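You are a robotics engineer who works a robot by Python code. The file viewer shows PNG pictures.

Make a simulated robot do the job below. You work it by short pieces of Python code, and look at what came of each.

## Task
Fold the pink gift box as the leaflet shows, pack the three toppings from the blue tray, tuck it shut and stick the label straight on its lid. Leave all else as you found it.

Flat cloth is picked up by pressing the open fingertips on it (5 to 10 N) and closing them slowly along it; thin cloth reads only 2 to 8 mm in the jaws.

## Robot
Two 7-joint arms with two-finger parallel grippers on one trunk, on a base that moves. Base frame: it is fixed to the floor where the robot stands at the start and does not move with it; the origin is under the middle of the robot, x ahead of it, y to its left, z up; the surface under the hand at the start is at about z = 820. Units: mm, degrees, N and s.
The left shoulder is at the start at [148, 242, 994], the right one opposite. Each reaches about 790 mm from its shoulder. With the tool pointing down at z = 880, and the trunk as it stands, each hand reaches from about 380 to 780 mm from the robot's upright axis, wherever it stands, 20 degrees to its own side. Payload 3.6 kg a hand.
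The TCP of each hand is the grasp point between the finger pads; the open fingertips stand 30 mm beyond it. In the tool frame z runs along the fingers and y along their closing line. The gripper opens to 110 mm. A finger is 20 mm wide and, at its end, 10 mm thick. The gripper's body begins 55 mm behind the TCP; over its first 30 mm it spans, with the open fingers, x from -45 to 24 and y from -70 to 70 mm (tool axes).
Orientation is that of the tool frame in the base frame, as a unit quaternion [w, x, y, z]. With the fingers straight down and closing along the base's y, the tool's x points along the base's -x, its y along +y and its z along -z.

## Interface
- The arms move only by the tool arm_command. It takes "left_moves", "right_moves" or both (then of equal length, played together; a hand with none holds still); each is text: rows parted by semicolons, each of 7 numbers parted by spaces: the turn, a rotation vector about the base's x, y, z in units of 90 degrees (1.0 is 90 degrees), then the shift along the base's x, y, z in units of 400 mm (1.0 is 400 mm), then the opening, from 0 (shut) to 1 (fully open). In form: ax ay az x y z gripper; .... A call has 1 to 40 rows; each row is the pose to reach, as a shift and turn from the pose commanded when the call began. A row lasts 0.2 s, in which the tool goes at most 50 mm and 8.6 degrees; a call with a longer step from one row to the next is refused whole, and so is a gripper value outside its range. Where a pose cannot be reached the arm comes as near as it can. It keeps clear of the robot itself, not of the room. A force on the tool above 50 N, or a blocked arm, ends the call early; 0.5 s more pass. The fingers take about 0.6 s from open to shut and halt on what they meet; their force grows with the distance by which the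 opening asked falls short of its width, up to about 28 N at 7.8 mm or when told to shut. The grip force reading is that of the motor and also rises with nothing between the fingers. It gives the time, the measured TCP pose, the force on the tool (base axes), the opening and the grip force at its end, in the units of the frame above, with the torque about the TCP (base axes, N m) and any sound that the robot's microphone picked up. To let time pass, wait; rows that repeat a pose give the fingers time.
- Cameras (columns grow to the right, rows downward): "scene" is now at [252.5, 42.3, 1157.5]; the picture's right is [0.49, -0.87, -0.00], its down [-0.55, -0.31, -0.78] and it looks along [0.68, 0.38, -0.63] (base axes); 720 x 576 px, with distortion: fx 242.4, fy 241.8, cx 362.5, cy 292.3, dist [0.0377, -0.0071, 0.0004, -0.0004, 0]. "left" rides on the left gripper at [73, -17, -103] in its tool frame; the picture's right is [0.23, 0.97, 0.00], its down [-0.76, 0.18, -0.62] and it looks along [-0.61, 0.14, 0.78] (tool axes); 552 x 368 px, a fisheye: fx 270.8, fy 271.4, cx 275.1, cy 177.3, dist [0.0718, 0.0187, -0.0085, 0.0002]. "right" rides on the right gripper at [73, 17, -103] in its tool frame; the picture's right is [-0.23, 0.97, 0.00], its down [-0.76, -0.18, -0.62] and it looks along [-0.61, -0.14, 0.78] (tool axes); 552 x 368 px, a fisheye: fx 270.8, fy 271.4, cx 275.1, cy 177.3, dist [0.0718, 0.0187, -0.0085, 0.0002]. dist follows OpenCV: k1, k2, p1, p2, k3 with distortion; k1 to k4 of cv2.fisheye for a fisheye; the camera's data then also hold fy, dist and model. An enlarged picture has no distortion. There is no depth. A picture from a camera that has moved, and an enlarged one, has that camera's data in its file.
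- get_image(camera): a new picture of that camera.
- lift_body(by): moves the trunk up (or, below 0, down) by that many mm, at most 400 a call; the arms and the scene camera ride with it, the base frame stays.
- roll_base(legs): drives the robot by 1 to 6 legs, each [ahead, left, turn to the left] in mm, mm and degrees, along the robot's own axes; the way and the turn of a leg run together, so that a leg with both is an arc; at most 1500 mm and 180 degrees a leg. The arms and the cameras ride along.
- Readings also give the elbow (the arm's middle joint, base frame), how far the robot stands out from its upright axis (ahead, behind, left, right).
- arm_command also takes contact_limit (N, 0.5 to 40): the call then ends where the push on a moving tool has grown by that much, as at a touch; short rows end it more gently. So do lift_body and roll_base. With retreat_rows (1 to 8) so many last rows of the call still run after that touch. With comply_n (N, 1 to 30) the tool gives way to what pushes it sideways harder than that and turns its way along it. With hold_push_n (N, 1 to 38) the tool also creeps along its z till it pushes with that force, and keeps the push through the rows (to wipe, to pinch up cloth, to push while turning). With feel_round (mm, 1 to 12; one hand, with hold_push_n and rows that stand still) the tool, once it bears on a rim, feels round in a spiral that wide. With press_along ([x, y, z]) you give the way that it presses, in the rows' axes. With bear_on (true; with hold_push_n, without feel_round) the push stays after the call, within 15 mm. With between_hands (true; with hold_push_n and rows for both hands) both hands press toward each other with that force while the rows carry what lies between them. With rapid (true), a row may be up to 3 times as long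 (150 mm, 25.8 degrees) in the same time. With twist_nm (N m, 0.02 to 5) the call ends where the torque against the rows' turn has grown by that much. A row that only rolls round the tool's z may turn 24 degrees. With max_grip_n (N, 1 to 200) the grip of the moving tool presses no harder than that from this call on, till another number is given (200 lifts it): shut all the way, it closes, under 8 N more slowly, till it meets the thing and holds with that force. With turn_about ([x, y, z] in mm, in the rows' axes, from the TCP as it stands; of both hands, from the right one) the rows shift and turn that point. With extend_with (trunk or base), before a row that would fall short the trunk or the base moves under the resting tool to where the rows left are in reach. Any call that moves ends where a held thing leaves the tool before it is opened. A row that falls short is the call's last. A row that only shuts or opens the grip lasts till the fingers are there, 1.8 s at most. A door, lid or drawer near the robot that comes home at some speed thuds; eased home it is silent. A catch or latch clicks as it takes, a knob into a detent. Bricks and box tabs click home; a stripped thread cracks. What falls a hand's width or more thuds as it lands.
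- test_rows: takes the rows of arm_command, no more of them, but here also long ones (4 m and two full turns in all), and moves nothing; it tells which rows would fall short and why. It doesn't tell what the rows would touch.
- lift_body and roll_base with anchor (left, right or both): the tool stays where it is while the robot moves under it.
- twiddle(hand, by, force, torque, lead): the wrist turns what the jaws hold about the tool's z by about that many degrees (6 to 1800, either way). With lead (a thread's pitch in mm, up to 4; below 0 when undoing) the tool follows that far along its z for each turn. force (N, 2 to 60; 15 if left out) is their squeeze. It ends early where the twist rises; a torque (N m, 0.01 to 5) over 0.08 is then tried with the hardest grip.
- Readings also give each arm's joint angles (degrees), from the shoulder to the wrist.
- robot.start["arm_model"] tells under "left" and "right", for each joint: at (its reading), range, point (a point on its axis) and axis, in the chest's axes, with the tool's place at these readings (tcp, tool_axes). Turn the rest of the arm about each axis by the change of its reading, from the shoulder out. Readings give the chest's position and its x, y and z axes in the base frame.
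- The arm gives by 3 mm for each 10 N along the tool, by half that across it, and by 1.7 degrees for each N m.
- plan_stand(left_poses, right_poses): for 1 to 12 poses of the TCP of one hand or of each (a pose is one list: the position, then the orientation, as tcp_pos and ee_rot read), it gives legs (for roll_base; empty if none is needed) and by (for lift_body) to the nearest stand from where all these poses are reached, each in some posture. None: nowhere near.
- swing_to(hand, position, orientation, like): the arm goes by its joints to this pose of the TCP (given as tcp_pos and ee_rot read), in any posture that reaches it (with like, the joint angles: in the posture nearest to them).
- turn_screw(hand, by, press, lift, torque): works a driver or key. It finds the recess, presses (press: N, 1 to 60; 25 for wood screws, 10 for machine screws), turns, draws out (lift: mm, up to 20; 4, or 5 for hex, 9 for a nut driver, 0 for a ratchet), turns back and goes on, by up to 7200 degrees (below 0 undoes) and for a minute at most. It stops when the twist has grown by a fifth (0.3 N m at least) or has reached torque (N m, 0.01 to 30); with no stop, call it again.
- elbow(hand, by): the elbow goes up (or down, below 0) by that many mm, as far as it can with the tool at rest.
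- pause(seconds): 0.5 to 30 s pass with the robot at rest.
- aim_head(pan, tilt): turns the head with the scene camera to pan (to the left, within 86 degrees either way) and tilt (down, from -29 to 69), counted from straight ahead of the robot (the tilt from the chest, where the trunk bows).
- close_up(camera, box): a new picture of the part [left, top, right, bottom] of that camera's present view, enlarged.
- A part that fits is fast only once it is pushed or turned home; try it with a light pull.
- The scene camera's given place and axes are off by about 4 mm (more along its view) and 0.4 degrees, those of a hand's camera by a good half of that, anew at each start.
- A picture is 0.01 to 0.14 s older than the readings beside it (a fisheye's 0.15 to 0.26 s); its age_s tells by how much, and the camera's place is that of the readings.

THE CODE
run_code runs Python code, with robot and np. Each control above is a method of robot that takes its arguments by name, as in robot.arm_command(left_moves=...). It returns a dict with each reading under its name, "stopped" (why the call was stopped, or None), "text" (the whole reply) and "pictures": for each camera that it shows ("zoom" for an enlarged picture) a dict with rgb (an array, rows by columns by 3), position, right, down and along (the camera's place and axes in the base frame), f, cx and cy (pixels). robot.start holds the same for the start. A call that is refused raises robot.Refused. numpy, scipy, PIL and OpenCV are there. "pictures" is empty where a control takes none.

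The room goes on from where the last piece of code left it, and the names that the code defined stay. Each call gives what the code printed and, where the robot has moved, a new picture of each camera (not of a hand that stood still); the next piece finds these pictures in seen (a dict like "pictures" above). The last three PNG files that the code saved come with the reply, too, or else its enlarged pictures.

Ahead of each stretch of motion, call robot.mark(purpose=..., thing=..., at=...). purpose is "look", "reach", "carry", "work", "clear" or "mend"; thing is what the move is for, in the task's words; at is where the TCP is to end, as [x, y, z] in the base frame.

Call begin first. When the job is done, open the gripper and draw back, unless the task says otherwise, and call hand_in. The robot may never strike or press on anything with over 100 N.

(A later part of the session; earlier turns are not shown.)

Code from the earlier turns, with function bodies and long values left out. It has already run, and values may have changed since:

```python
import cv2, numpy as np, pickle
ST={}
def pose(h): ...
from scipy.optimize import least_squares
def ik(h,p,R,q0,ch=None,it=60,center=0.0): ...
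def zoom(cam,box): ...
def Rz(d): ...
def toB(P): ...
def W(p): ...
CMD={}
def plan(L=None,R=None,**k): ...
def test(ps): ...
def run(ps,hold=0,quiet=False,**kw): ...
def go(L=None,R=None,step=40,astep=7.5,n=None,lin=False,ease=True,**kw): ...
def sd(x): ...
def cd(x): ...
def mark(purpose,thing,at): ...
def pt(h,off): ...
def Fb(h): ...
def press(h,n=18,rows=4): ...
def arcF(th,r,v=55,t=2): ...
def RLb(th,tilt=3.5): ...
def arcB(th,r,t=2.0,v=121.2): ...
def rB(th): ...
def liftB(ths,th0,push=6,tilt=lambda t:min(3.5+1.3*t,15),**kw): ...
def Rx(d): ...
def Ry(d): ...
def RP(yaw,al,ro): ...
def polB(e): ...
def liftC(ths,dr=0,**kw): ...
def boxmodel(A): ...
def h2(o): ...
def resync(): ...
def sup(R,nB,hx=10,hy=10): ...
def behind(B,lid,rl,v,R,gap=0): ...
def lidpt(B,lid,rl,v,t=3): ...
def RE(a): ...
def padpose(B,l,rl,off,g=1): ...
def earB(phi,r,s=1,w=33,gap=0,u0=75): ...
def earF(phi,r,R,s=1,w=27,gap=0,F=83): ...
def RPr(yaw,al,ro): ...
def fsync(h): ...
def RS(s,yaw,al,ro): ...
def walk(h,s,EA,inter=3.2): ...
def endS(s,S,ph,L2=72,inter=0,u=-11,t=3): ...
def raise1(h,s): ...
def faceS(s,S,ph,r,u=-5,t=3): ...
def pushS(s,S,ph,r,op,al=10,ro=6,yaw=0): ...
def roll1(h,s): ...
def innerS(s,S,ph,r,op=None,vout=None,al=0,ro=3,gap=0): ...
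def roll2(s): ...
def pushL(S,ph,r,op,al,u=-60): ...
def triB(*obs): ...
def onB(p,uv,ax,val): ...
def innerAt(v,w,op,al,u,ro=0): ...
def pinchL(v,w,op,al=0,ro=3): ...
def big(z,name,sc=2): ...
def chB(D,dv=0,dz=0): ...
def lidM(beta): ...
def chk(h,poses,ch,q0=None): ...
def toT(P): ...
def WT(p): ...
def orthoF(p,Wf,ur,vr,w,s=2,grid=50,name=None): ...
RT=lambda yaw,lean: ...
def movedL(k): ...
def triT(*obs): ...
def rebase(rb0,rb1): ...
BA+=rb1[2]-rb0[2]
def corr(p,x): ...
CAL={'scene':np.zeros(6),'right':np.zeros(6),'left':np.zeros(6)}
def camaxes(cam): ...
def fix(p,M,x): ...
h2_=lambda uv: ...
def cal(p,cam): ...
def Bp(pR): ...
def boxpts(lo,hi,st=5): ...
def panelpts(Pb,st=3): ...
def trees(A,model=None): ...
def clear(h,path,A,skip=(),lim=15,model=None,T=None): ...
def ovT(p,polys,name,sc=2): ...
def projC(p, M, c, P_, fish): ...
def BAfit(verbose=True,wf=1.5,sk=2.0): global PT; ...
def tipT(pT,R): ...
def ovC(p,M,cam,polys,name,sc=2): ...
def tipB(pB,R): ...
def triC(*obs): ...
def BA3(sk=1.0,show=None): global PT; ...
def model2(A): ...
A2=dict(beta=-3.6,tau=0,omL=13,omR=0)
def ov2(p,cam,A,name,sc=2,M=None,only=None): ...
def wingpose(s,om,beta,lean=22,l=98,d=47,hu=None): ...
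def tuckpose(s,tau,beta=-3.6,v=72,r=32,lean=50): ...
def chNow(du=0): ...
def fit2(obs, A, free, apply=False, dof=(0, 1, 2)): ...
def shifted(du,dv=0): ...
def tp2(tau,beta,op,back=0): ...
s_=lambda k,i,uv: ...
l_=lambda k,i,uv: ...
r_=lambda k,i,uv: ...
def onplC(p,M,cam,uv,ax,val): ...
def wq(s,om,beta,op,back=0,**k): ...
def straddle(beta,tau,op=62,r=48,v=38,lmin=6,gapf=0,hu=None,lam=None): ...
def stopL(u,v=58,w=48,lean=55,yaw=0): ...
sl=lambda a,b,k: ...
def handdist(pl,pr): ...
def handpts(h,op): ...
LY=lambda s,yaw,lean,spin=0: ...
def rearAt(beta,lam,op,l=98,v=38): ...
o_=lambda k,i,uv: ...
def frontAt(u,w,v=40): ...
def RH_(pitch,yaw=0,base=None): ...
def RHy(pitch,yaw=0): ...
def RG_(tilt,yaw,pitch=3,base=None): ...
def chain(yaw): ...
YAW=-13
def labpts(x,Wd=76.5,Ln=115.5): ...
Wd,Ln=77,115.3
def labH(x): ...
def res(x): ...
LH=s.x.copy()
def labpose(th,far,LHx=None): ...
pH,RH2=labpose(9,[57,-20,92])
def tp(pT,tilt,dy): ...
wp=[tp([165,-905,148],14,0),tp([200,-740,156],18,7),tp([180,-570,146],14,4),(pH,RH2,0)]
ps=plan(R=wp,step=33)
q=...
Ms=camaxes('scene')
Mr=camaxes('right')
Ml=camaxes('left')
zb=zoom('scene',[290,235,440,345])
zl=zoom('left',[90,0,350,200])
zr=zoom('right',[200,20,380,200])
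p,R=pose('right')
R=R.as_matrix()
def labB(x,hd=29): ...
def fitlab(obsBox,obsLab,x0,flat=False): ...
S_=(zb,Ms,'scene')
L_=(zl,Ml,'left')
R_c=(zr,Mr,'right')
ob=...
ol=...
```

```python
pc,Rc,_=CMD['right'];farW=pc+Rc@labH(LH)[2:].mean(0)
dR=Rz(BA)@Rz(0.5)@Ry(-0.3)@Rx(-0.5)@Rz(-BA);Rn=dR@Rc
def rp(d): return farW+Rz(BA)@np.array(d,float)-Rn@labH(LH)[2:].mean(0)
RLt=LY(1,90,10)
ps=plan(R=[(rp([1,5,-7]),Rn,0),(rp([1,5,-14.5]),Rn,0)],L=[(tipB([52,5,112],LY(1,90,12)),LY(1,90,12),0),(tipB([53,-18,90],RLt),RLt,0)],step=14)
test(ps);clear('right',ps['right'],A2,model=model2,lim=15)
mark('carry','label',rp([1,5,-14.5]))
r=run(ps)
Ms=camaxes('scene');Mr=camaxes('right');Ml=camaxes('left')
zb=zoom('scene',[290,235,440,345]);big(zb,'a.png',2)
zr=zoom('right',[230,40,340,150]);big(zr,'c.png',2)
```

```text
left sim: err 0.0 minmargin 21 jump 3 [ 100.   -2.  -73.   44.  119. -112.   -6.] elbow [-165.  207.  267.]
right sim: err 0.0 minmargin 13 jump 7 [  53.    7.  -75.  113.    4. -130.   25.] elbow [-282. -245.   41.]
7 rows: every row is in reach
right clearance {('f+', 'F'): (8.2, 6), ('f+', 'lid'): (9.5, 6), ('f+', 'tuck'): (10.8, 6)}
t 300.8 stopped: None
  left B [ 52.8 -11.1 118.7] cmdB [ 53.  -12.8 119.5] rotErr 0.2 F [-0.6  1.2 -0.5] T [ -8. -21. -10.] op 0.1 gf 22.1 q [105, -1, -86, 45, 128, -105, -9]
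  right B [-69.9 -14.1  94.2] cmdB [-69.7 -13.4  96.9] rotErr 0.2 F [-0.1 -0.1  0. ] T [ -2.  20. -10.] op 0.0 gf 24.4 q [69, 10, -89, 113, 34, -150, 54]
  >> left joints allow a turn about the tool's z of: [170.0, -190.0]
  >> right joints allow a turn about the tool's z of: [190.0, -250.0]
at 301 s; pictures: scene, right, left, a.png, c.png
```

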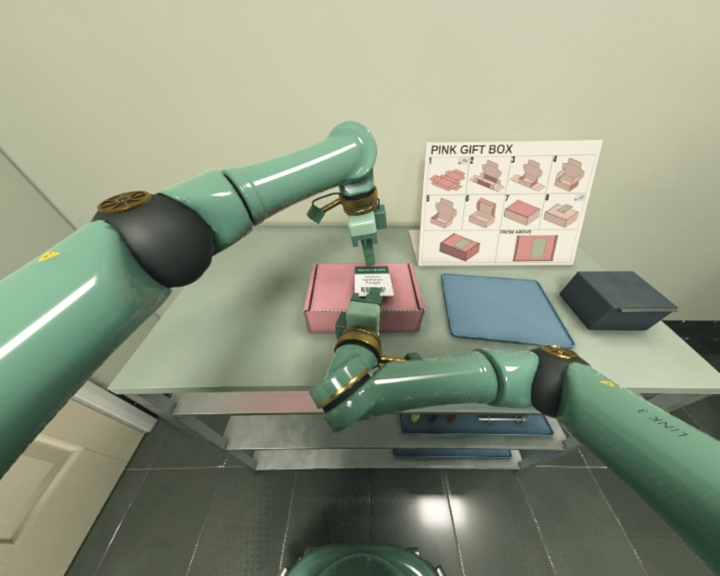

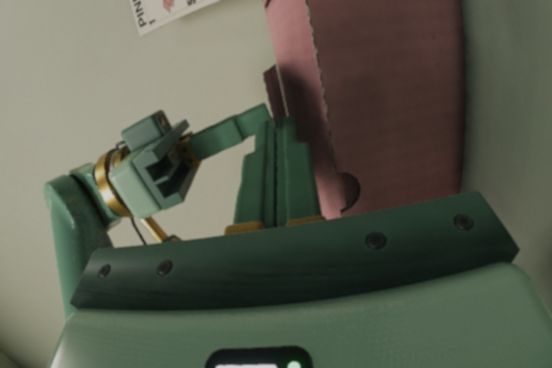

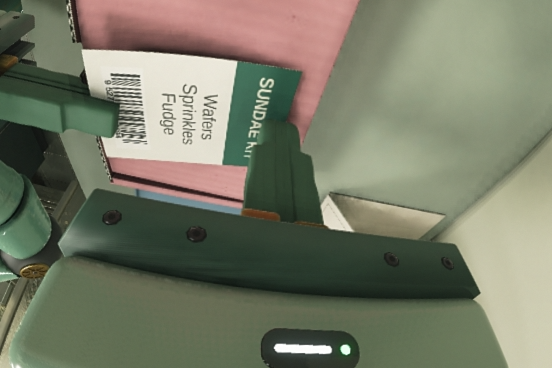

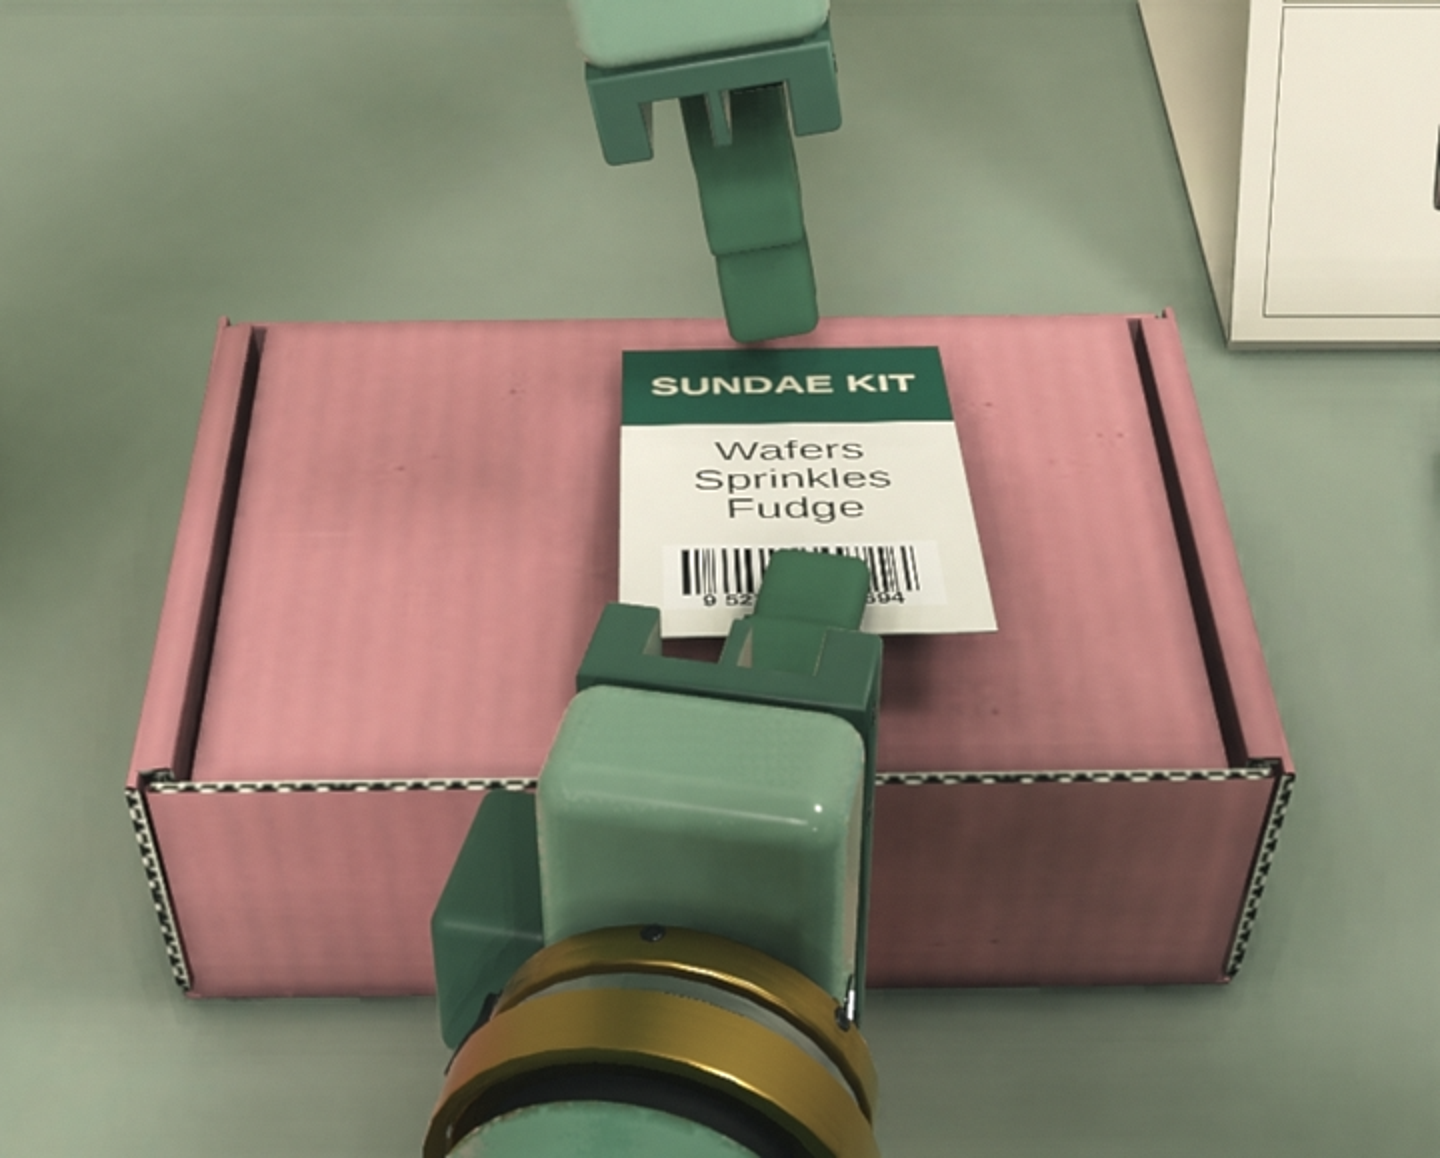

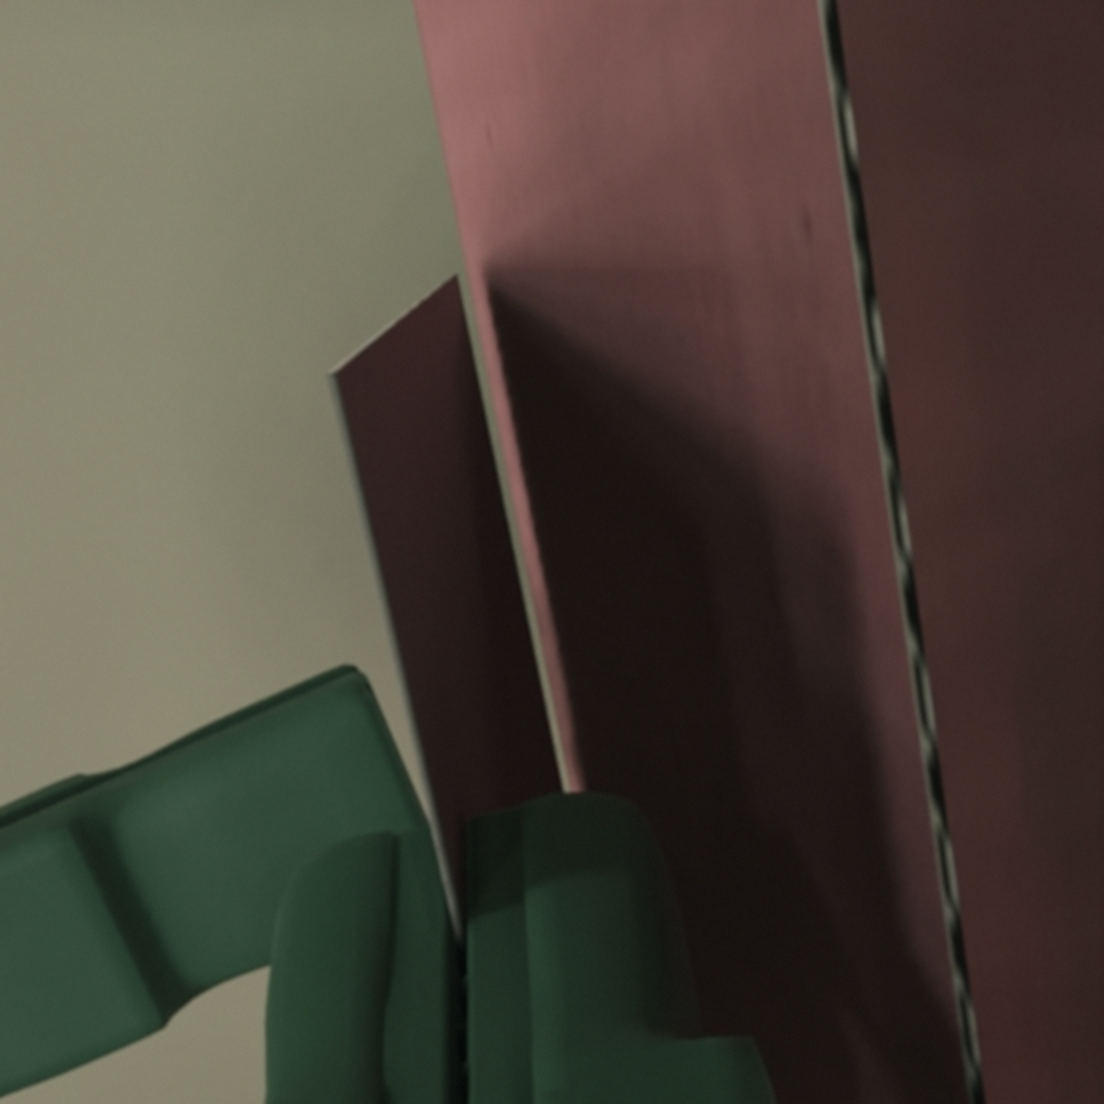

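```python
zl=zoom('left',[0,0,330,220]);big(zl,'a.png',2)
zr2=zoom('right',[250,100,400,240]);big(zr2,'b.png',2)
S_=(zb,Ms,'scene')
ob=[(*S_,(-77,118,73.5),(128,789)),(*S_,(-77,-118,73.5),(1297,775)),(*S_,(77,118,73.5),(221,316)),(*S_,(77,-118,73.5),(1174,307)),(*S_,(-77,118,3),(178,988)),(*S_,(-77,-118,3),(1240,976))]
ol=[(*S_,3,(623,351)),(*S_,2,(938,346)),(*S_,1,(997,629)),(*S_,4,(621,425)),(*S_,5,(954,420))]
p,R=pose('right');R=R.as_matrix();print(toB(p+labH(LH)@R.T).round(1))
for i,uv,w_ in((3,(623,351),75),(2,(938,346),75),(1,(997,629),93),(0,(661,637),93)): print(i,onplC(zb,Ms,'scene',uv,2,w_).round(1))
for uv in((128,789),(1297,775),(221,316),(1174,307)): print(onplC(zb,Ms,'scene',uv,2,73.5).round(1))
```

```text
[[-56.4  22.   91.9]
 [-55.8 -55.   92.4]
 [ 58.1 -54.2  74.8]
 [ 57.5  22.8  74.3]]
3 [58.6 18.3 75. ]
2 [ 59.3 -58.   75. ]
1 [-54.5 -57.9  93. ]
0 [-55.5  10.3  93. ]
[-77.2 117.8  73.5]
[ -77.8 -118.    73.5]
[ 75.8 117.4  73.5]
[  75.5 -118.3   73.5]
at 301 s; pictures: a.png, b.png
```

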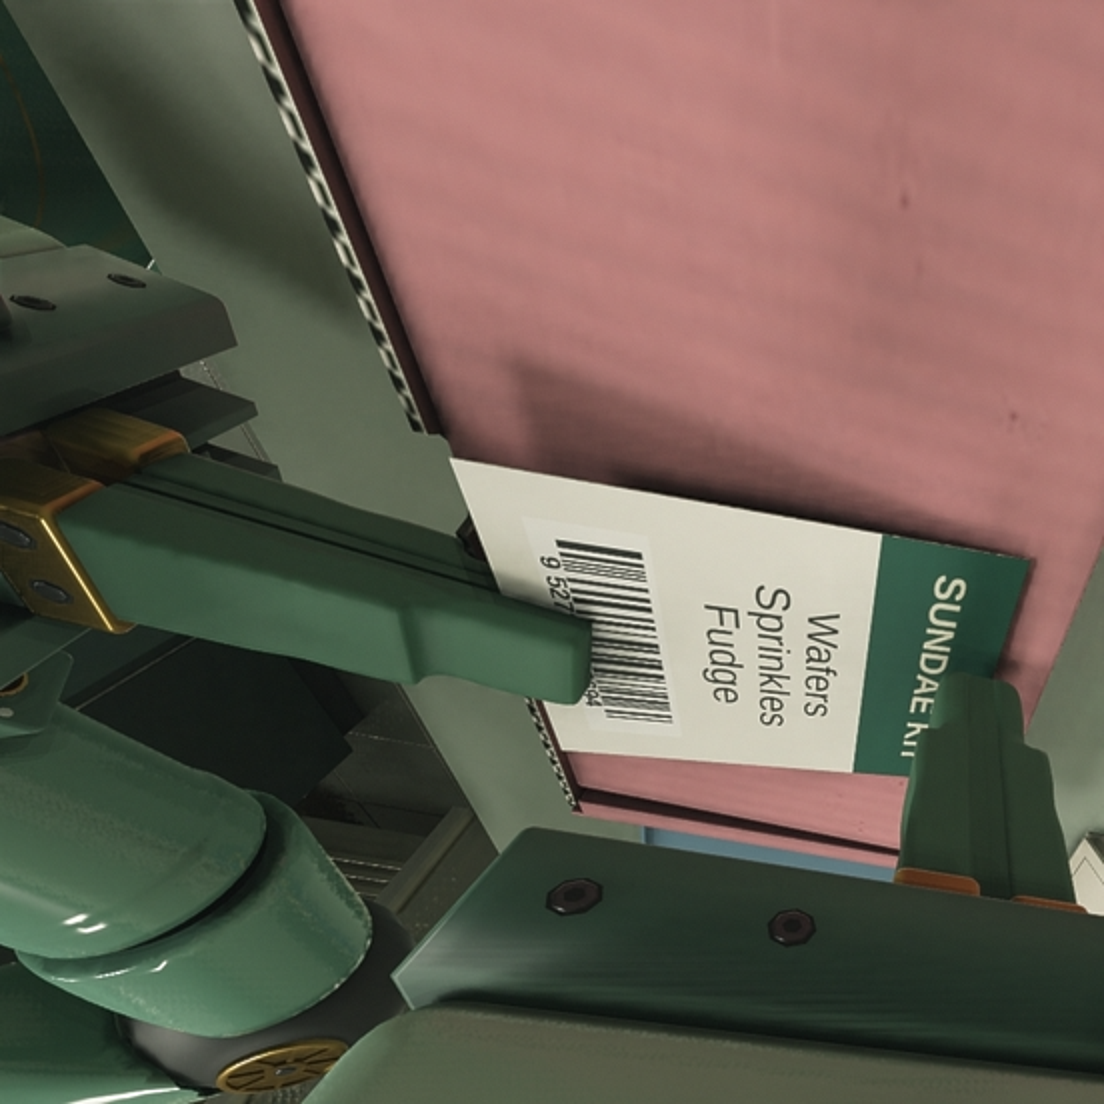

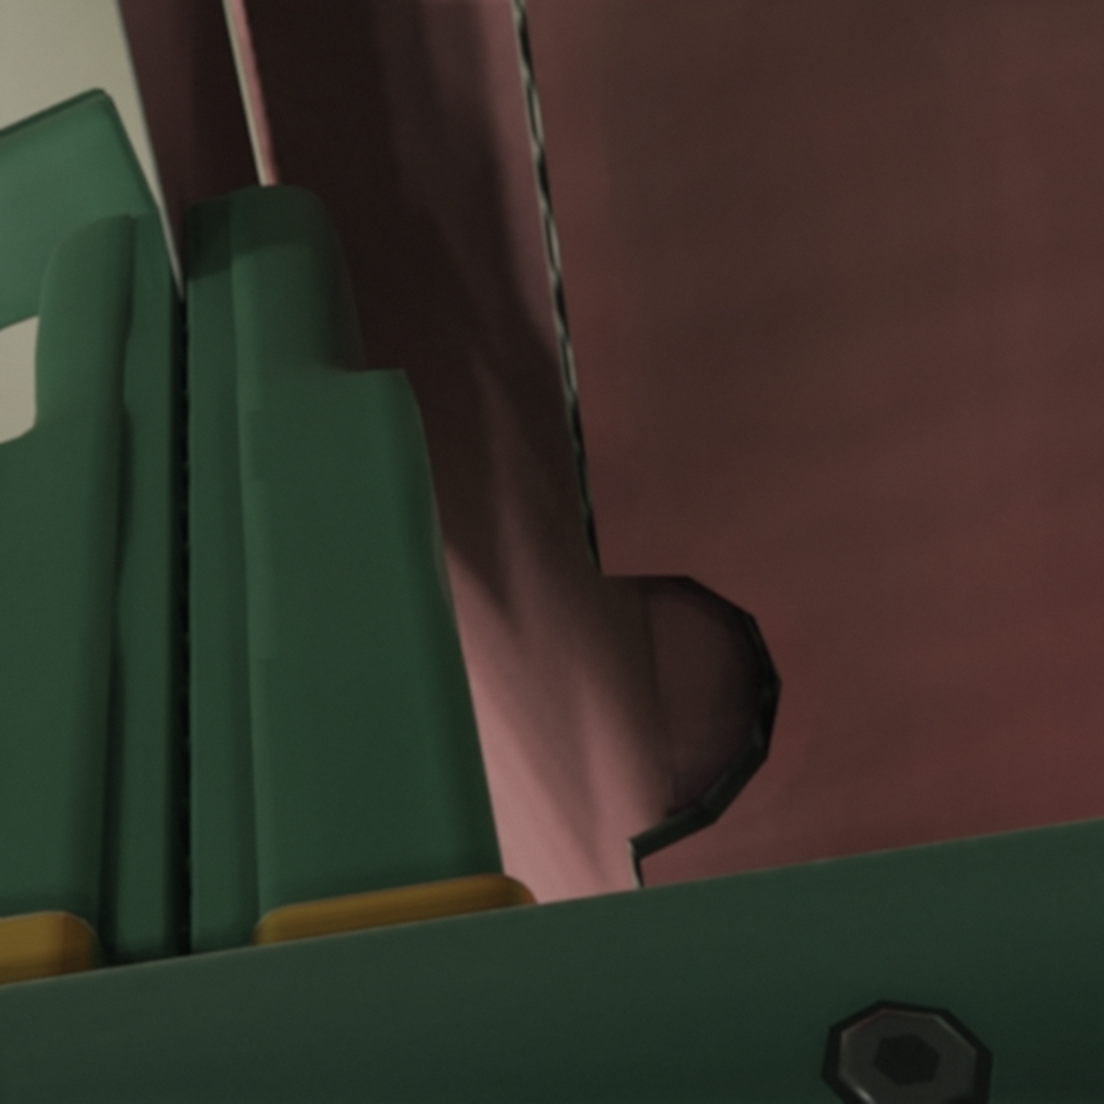

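```python
pc,Rc,_=CMD['right'];farW=pc+Rc@labH(LH)[2:].mean(0)
Rn=Rz(BA)@Rz(-0.15)@Ry(-1.0)@Rz(-BA)@Rc
mark('carry','label',rp([-2,-0.5,-2.6]))
r=go(R=[(rp([-2,-0.5,-2.6]),Rn,0)],L=[(tipB([54,-19,82],RLt),RLt,0)],n=2)
mark('work','label',tipB([54,-19,74],RLt))
r=go(L=[(tipB([54,-19,70],RLt),RLt,0)],n=4,ease=False,contact_limit=2)
print('left tip',pt('left',[0,0,30]).round(1))
Ms=camaxes('scene');Mr=camaxes('right');Ml=camaxes('left')
zb=zoom('scene',[290,235,440,345]);big(zb,'a.png',2)
zr=zoom('right',[230,40,340,150]);big(zr,'c.png',2)
```

```text
t 301.7 stopped: None
  left B [ 53.7 -11.9 112.2] cmdB [ 54.  -13.8 111.5] rotErr 0.2 F [-0.7 -0.1  0.1] T [-15.  39. -20.] op 0.1 gf 22.0 q [104, -1, -86, 44, 127, -104, -10]
  right B [-71.7 -16.5  90.1] cmdB [-72.  -13.6  92.1] rotErr 0.4 F [-0.1  0.4  0.5] T [ 49. -75. -20.] op 0.0 gf 25.1 q [68, 10, -90, 113, 32, -150, 55]
  >> left joints allow a turn about the tool's z of: [170.0, -200.0]
  >> right joints allow a turn about the tool's z of: [180.0, -250.0]
t 302.8 stopped: stopped in row 3 (left hand): the force on the tool changed by as much as was asked; the commanded pose now lies on the row's line, as far along as the tool got
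  left B [ 54.5 -12.8 106.1] cmdB [ 54.5 -12.8 106.1] rotErr 0.0 F [0.3 0.6 0. ] T [21. -8. 40.] op 0.1 gf 22.9 q [104, -1, -86, 45, 126, -104, -10]
  right B [-71.9 -16.4  90.1] cmdB [-72.  -13.6  92.1] rotErr 0.4 F [-0.3 -0.2  1.1] T [ 42. -96. -40.] op 0.0 gf 24.9 q [68, 10, -90, 113, 32, -150, 55]
  >> left joints allow a turn about the tool's z of: [170.0, -200.0]
  >> stopped in row 3 (left hand): the force on the tool changed by as much as was asked; the commanded pose now lies on the row's line, as far along as the tool got
left tip [ 54.7 -18.   76.6]
at 303 s; pictures: scene, right, left, a.png, c.png
```

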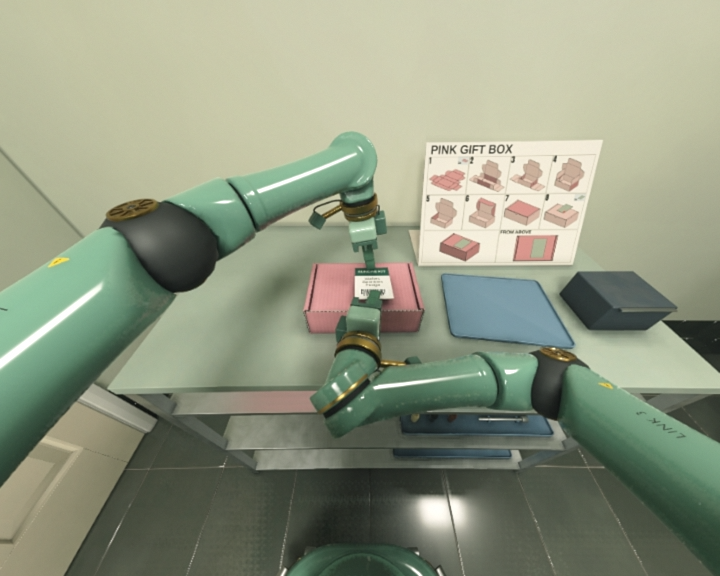

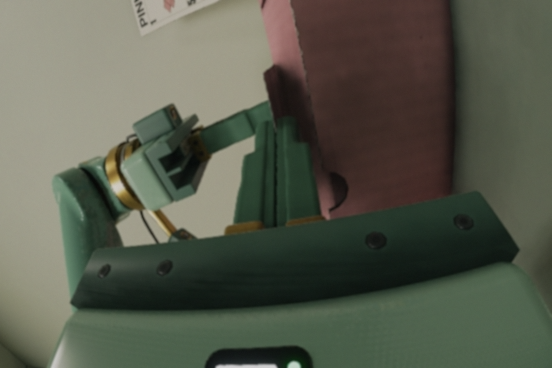

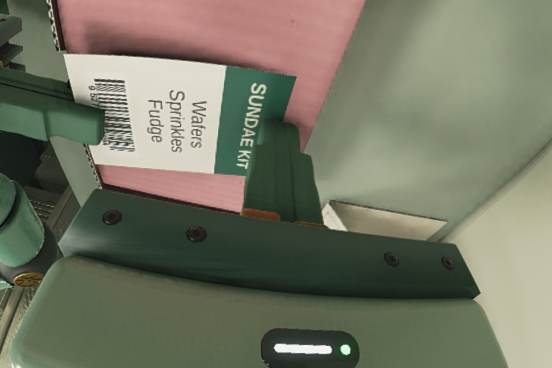

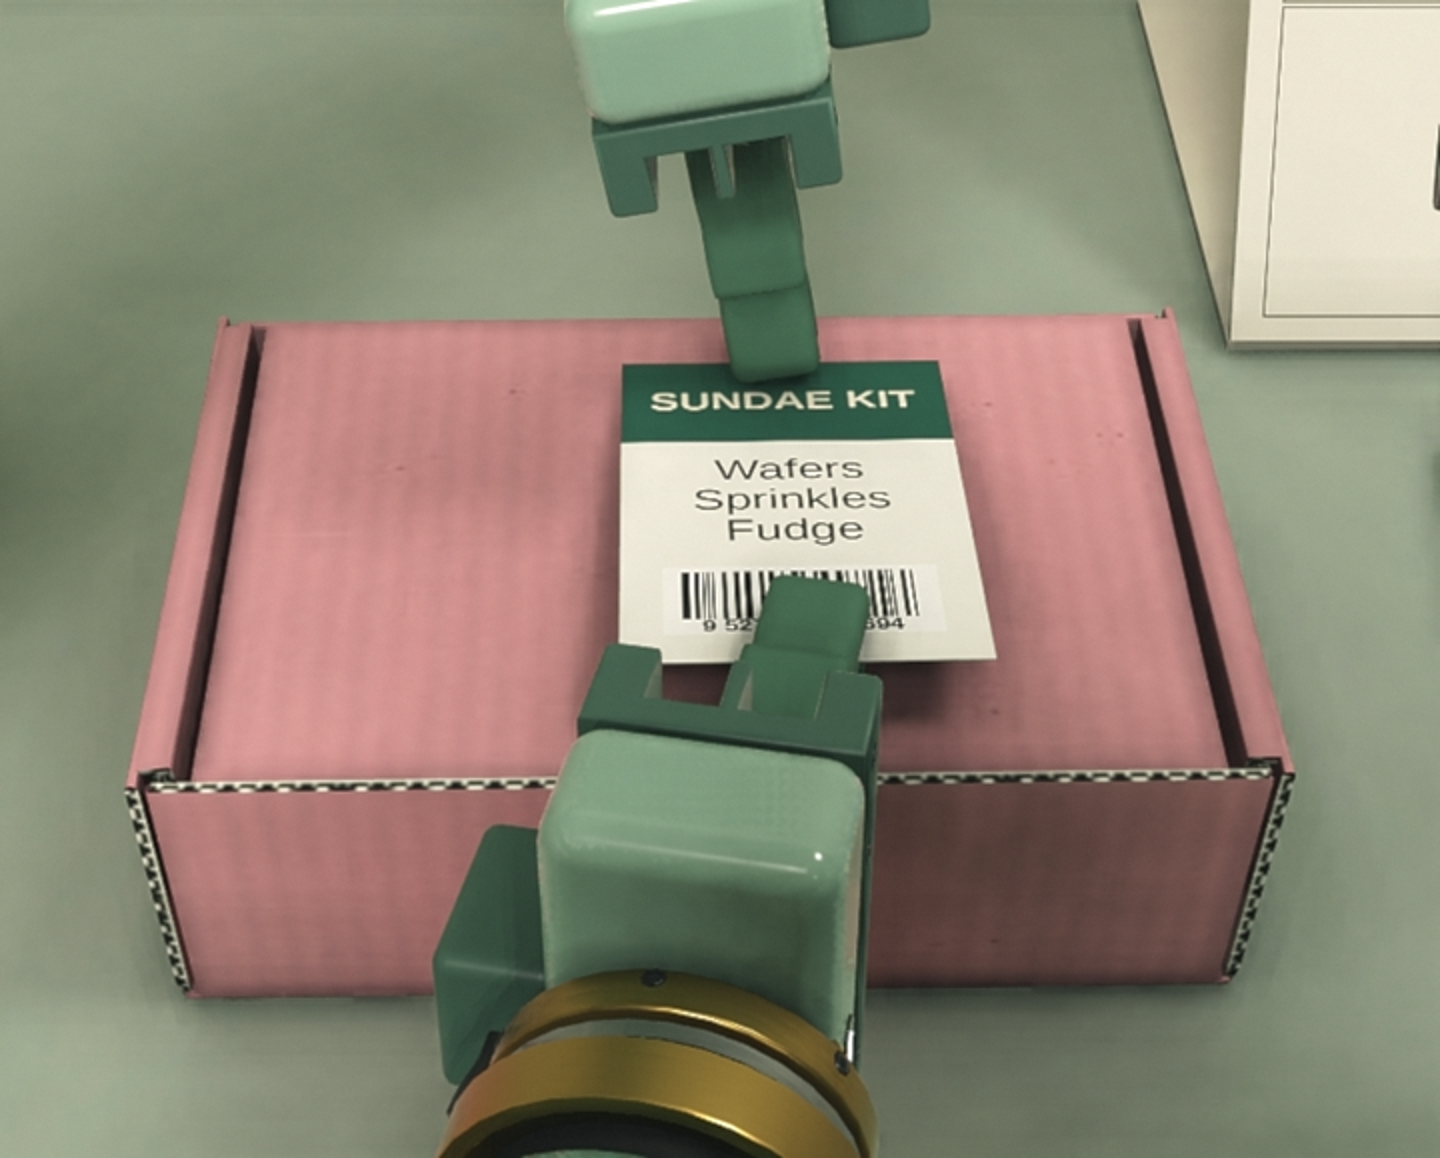

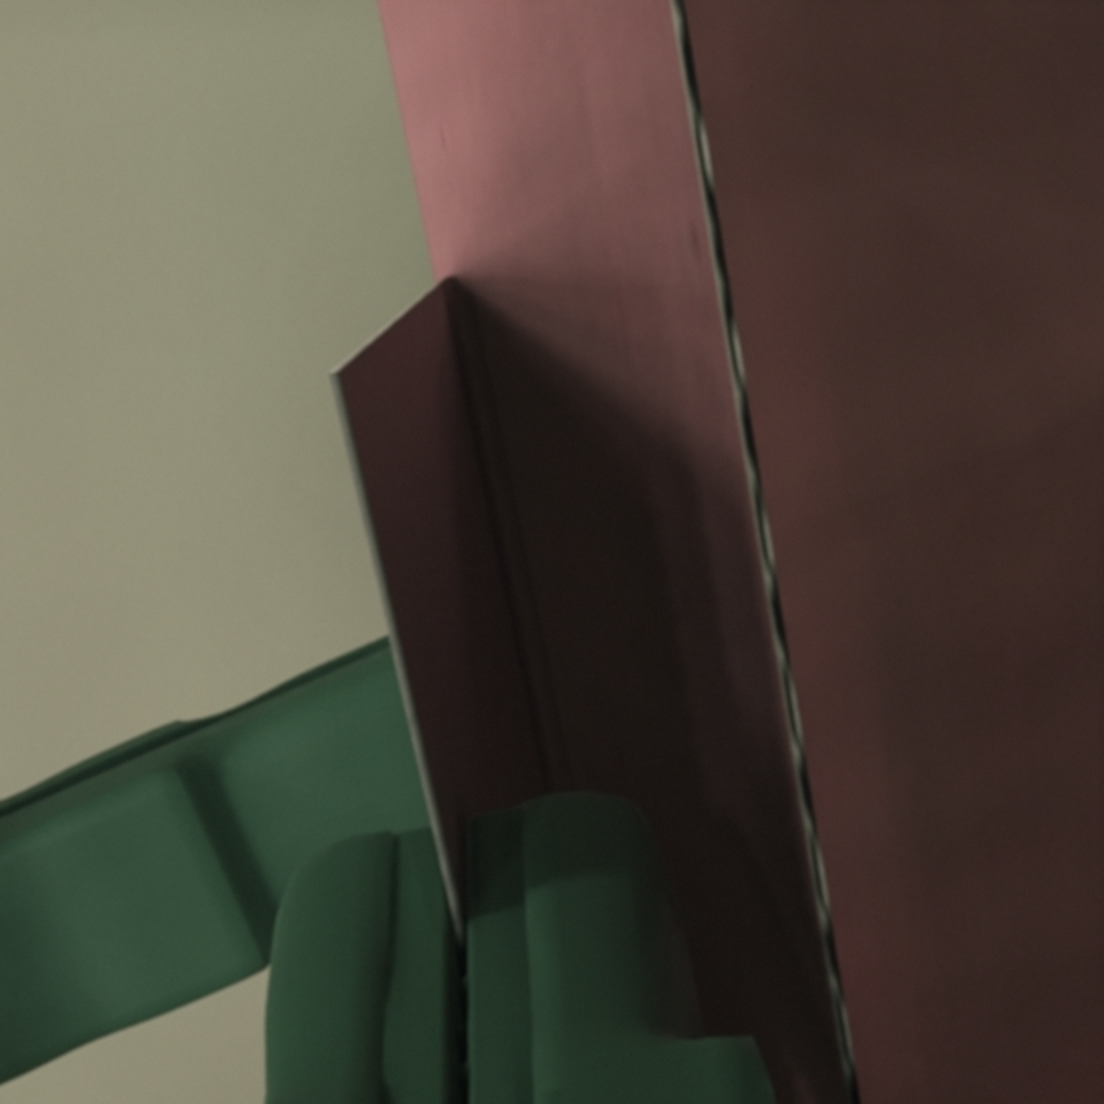

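```python
mark('work','label',pose('left')[0])
press('left',4)
pc,Rc,_=CMD['right'];back=Rz(BA)@np.array([-cd(8),0,sd(8)])
mark('clear','label',pc+34*back)
r=run({'right':[(pc,Rc,0.04)]})
r=go(R=[(pc+34*back,Rc,0.04)],step=6)
print('left tip',pt('left',[0,0,30]).round(1),Fb('left'))
Ms=camaxes('scene');Mr=camaxes('right');Ml=camaxes('left')
zb=zoom('scene',[290,235,440,345]);big(zb,'a.png',2)
zr=zoom('right',[230,40,340,150]);big(zr,'c.png',2)
```

```text
press left [ 53.4 -13.3 106.1] [-1.8 -0.2  3.7] None
t 304.4 stopped: None
  left B [ 53.5 -13.2 106. ] cmdB [ 53.4 -13.3 106.1] rotErr 0.0 F [-0.7  0.4  3.9] T [ -4.  30. -10.] op 0.1 gf 21.8 q [104, -1, -86, 44, 126, -104, -10]
  right B [-71.7 -16.4  90.5] cmdB [-72.  -13.6  92.1] rotErr 0.6 F [-0.1 -0.3 -0.4] T [ 12. -19. -40.] op 4.1 gf 0.6 q [68, 10, -90, 113, 32, -150, 55]
  >> right joints allow a turn about the tool's z of: [180.0, -250.0]
t 306.2 stopped: None
  left B [ 53.7 -13.1 105.8] cmdB [ 53.4 -13.3 106.1] rotErr 0.1 F [-0.7 -0.1  3.6] T [ 22. -18. -20.] op 0.1 gf 21.8 q [104, -1, -86, 44, 126, -104, -10]
  right B [-105.5  -14.1   95.9] cmdB [-105.7  -13.6   96.8] rotErr 0.6 F [-0.3 -0.1  0.2] T [-11.   9.  40.] op 4.0 gf 0.0 q [58, 9, -84, 118, 21, -150, 44]
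  >> right joints allow a turn about the tool's z of: [180.0, -230.0]
left tip [ 53.7 -18.3  76.2] [-0.7 -0.1  3.6]
at 306 s; pictures: scene, right, a.png, c.png
```

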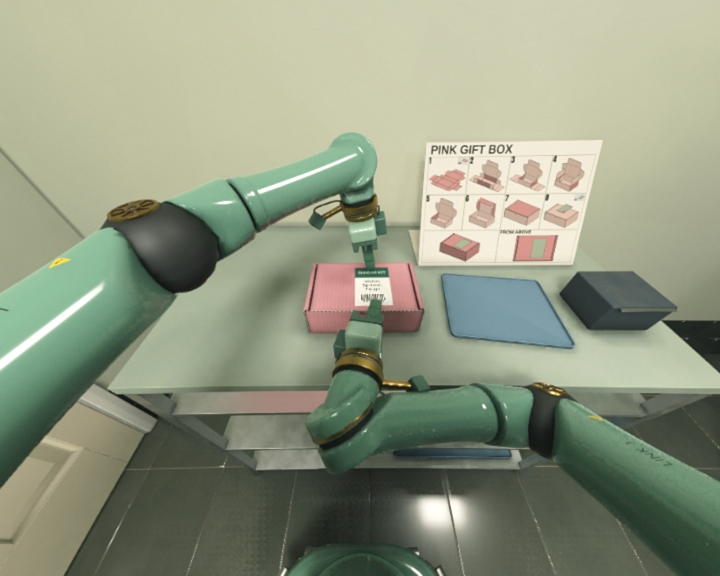

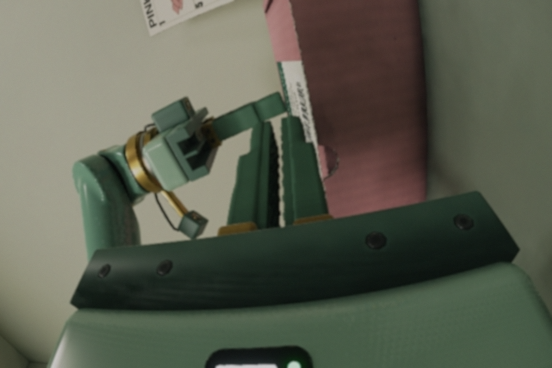

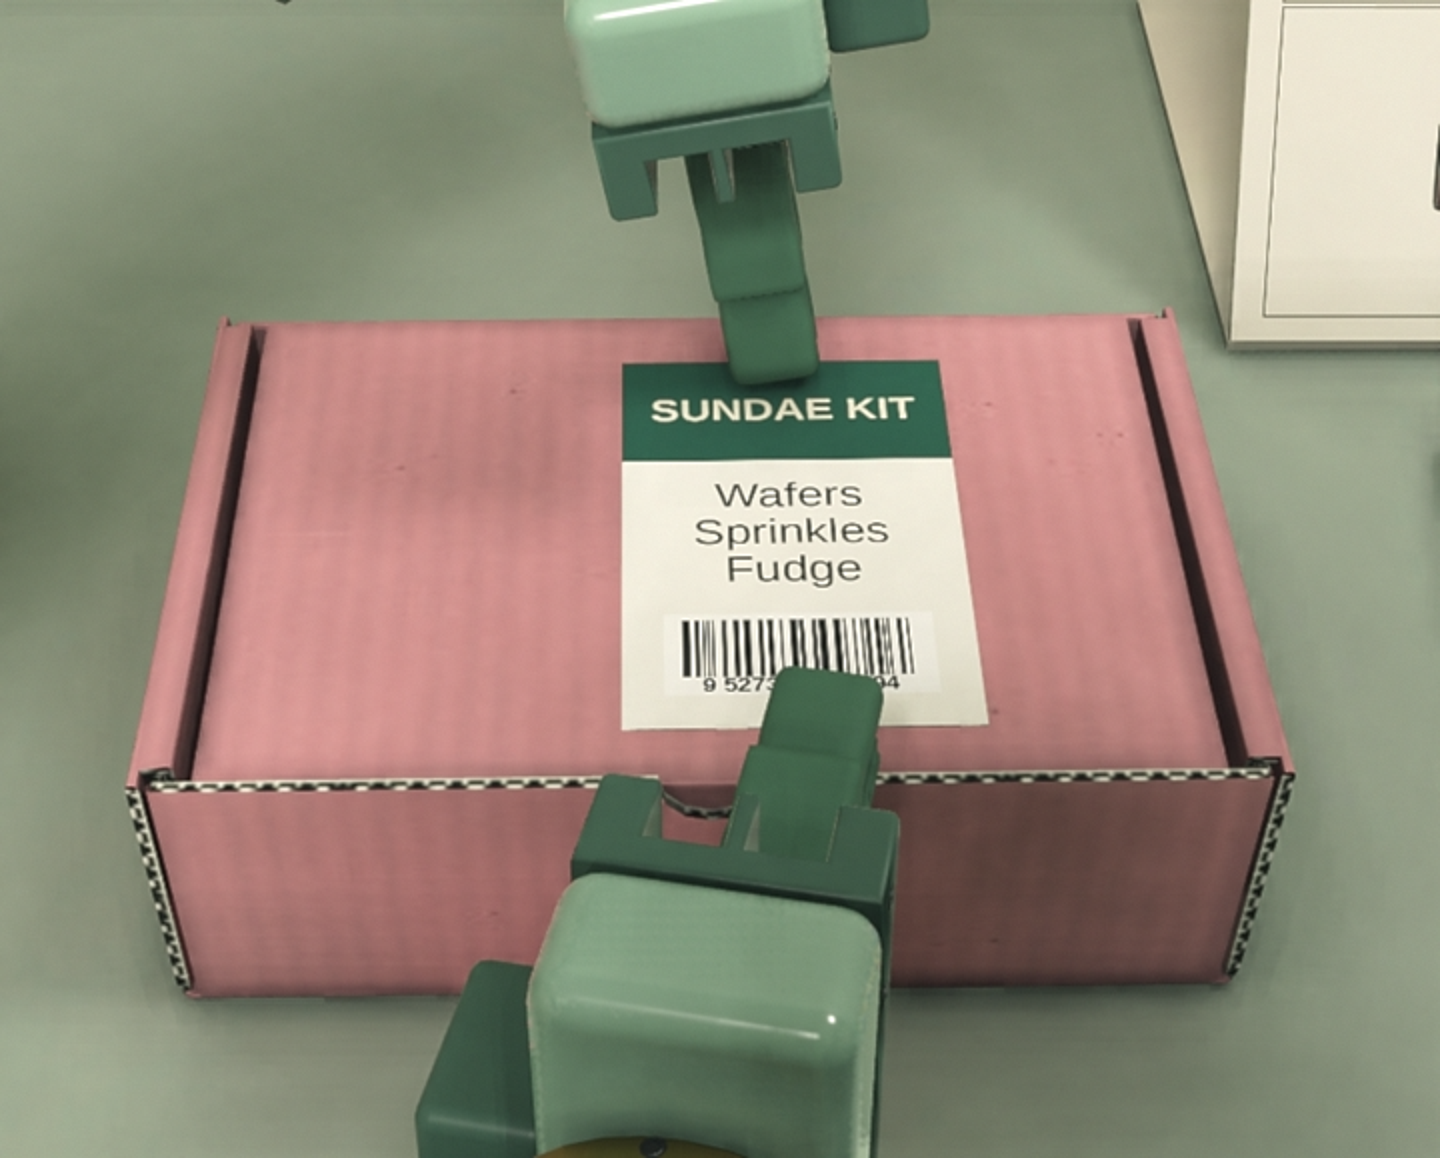

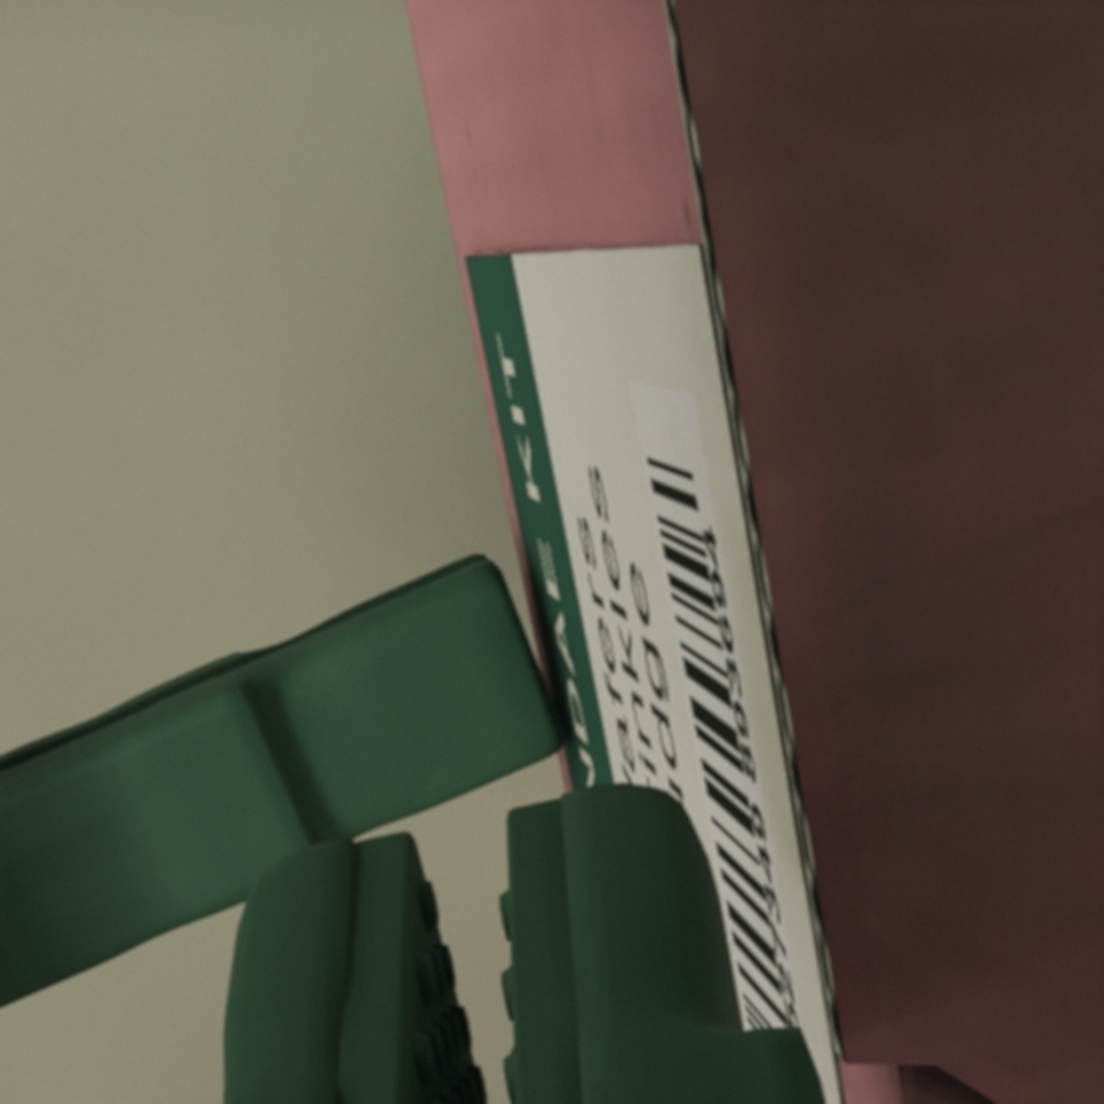

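```python
for i,uv,w_ in((3,(623,364),74.5),(2,(939,360),74.5),(1,(988,724),71.5),(0,(622,730),71.5)): print(i,onplC(zb,Ms,'scene',uv,2,w_).round(1))
Re=RG_(24,YAW+8,base=BA);pe=tipB([-95,-190,170],Re)
Rm=RG_(14,YAW+3,base=BA)
ps=plan(R=[(tipB([-92,-60,125],Rm),Rm,0.3),(pe,Re,0.7)],L=[(tipB([46,-19,86],RLt),RLt,0),(tipB([12,-21,86],RLt),RLt,0),(tipB([0,-22,80],RLt),RLt,0)],step=30)
test(ps);clear('right',ps['right'],A2,model=model2,lim=20)
q=np.array(ST['right_joint angles'],float)
for p_,R_,g_ in ps['right']:
    q,ep,er,P=ik('right',p_,R_,q,it=25,center=0.05);print(q.round(),round(ep,1),'elbow T',toT(P[3]).round())
print('elbow now',toT(np.array(ST['right_elbow'])).round())
```

```text
3 [54.1 18.3 74.5]
2 [ 54.3 -57.9  74.5]
1 [-61.2 -57.4  71.5]
0 [-61.5  18.6  71.5]
left sim: err 0.0 minmargin 22 jump 5 [  99.    6.  -78.   67.  121. -110.    7.] elbow [-162.  253.  257.]
right sim: err 50.0 minmargin 0 jump 12 [  34.    4.  -20.  144.   41. -143.  -22.] elbow [-354. -241.   -6.]
7 rows: right hand would fall short: row 5, 6, 7 (row 5: joint 4 at its end (1 is at the shoulder); short by 32.0 mm and 2.0 degrees; the last pose is in reach with the trunk moved by 100.0 mm; with extend_with the robot looks for a place from which the rows are in reach)
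right clearance {('f+', 'F'): (17.8, 0)}
[  54.   10.  -78.  124.   18. -147.   33.] 0.0 elbow T [ -86. -708.   42.]
[  48.   10.  -69.  132.   18. -145.   22.] 0.0 elbow T [-104. -711.   27.]
[  44.   10.  -60.  138.   20. -143.   12.] 0.0 elbow T [-121. -715.   16.]
[  40.   10.  -51.  143.   23. -142.    2.] 0.0 elbow T [-135. -715.    7.]
[  37.    8.  -40.  144.   28. -142.   -8.] 19.9 elbow T [-147. -711.    0.]
[  35.    6.  -29.  144.   35. -142.  -16.] 35.3 elbow T [-155. -702.   -5.]
[  34.    4.  -20.  144.   41. -143.  -22.] 42.0 elbow T [-158. -694.   -6.]
elbow now [ -68. -703.   56.]
at 306 s; pictures: scene
```

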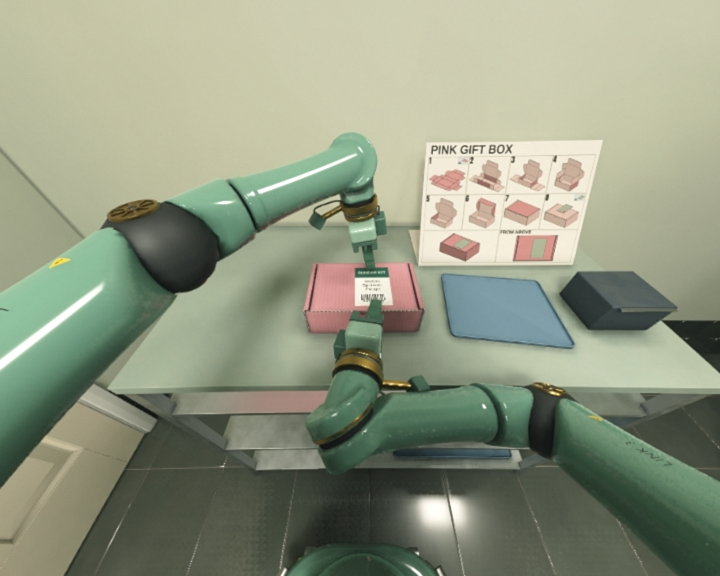

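```python
for tip_,tl,yw in(([-110,-190,165],48,5),([-110,-170,160],42,20),([-120,-170,150],35,35)):
    Re=RH_(tl,yw,BA);pe=tipB(tip_,Re);Rm=sl(CMD['right'][1],Re,0.3)
    ps=plan(R=[(tipB([-90,-55,122],Rm),Rm,0.3),(pe,Re,0.7)],step=30)
    print(tip_,tl,yw);test(ps)
    q=np.array(ST['right_joint angles'],float);o_=[]
    for p_,R_,g_ in ps['right']:
        q,ep,er,P=ik('right',p_,R_,q,it=25,center=0.05);o_.append(toT(P[3]).round().tolist())
    print(o_)
    clear('right',ps['right'],A2,model=model2,lim=20)
```

```text
[-110, -190, 165] 48 5
right sim: err 159.1 minmargin 0 jump 22 [  58.  -23.   16.  144.   27. -164.  -69.] elbow [-260. -119.   91.]
7 rows: right hand would fall short: row 4, 5, 6, 7 (row 4: joint 4 at its end (1 is at the shoulder); short by 8.0 mm and 1.0 degrees; the last pose is in reach with the trunk moved by 50.0 mm; with extend_with the robot looks for a place from which the rows are in reach)
[[-84.0, -709.0, 43.0], [-104.0, -710.0, 27.0], [-127.0, -696.0, 11.0], [-151.0, -651.0, -1.0], [-165.0, -568.0, 15.0], [-131.0, -561.0, 37.0], [-67.0, -570.0, 91.0]]
right clearance {('f+', 'F'): (17.3, 0)}
[-110, -170, 160] 42 20
right sim: err 36.3 minmargin 0 jump 22 [  54.   43.  -26.  144.   93. -126.   -2.] elbow [-318. -437.  116.]
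7 rows: right hand would fall short: row 4, 5, 6, 7 (row 4: joint 4 at its end (1 is at the shoulder); short by 20.0 mm and 5.0 degrees; the last pose is in reach with the trunk moved by 50.0 mm; with extend_with the robot looks for a place from which the rows are in reach)
[[-79.0, -717.0, 49.0], [-89.0, -734.0, 43.0], [-101.0, -750.0, 37.0], [-112.0, -761.0, 32.0], [-108.0, -787.0, 45.0], [-105.0, -846.0, 85.0], [-117.0, -888.0, 116.0]]
right clearance {('f+', 'F'): (15.7, 0)}
[-120, -170, 150] 35 35
right sim: err 66.8 minmargin 0 jump 18 [ 67.  75. -51. 144.  72. -63. -32.] elbow [-403. -526.  231.]
8 rows: right hand would fall short: row 4, 5, 6, 7, 8 (row 4: joint 4 at its end (1 is at the shoulder); short by 17.0 mm and 5.0 degrees; the last pose is in reach with the trunk moved by 50.0 mm; with extend_with the robot looks for a place from which the rows are in reach)
[[-74.0, -722.0, 54.0], [-78.0, -748.0, 56.0], [-82.0, -783.0, 66.0], [-86.0, -829.0, 90.0], [-102.0, -885.0, 130.0], [-135.0, -934.0, 173.0], [-171.0, -965.0, 207.0], [-200.0, -980.0, 231.0]]
right clearance {('f+', 'F'): (14.4, 0)}
at 306 s; pictures: scene
```

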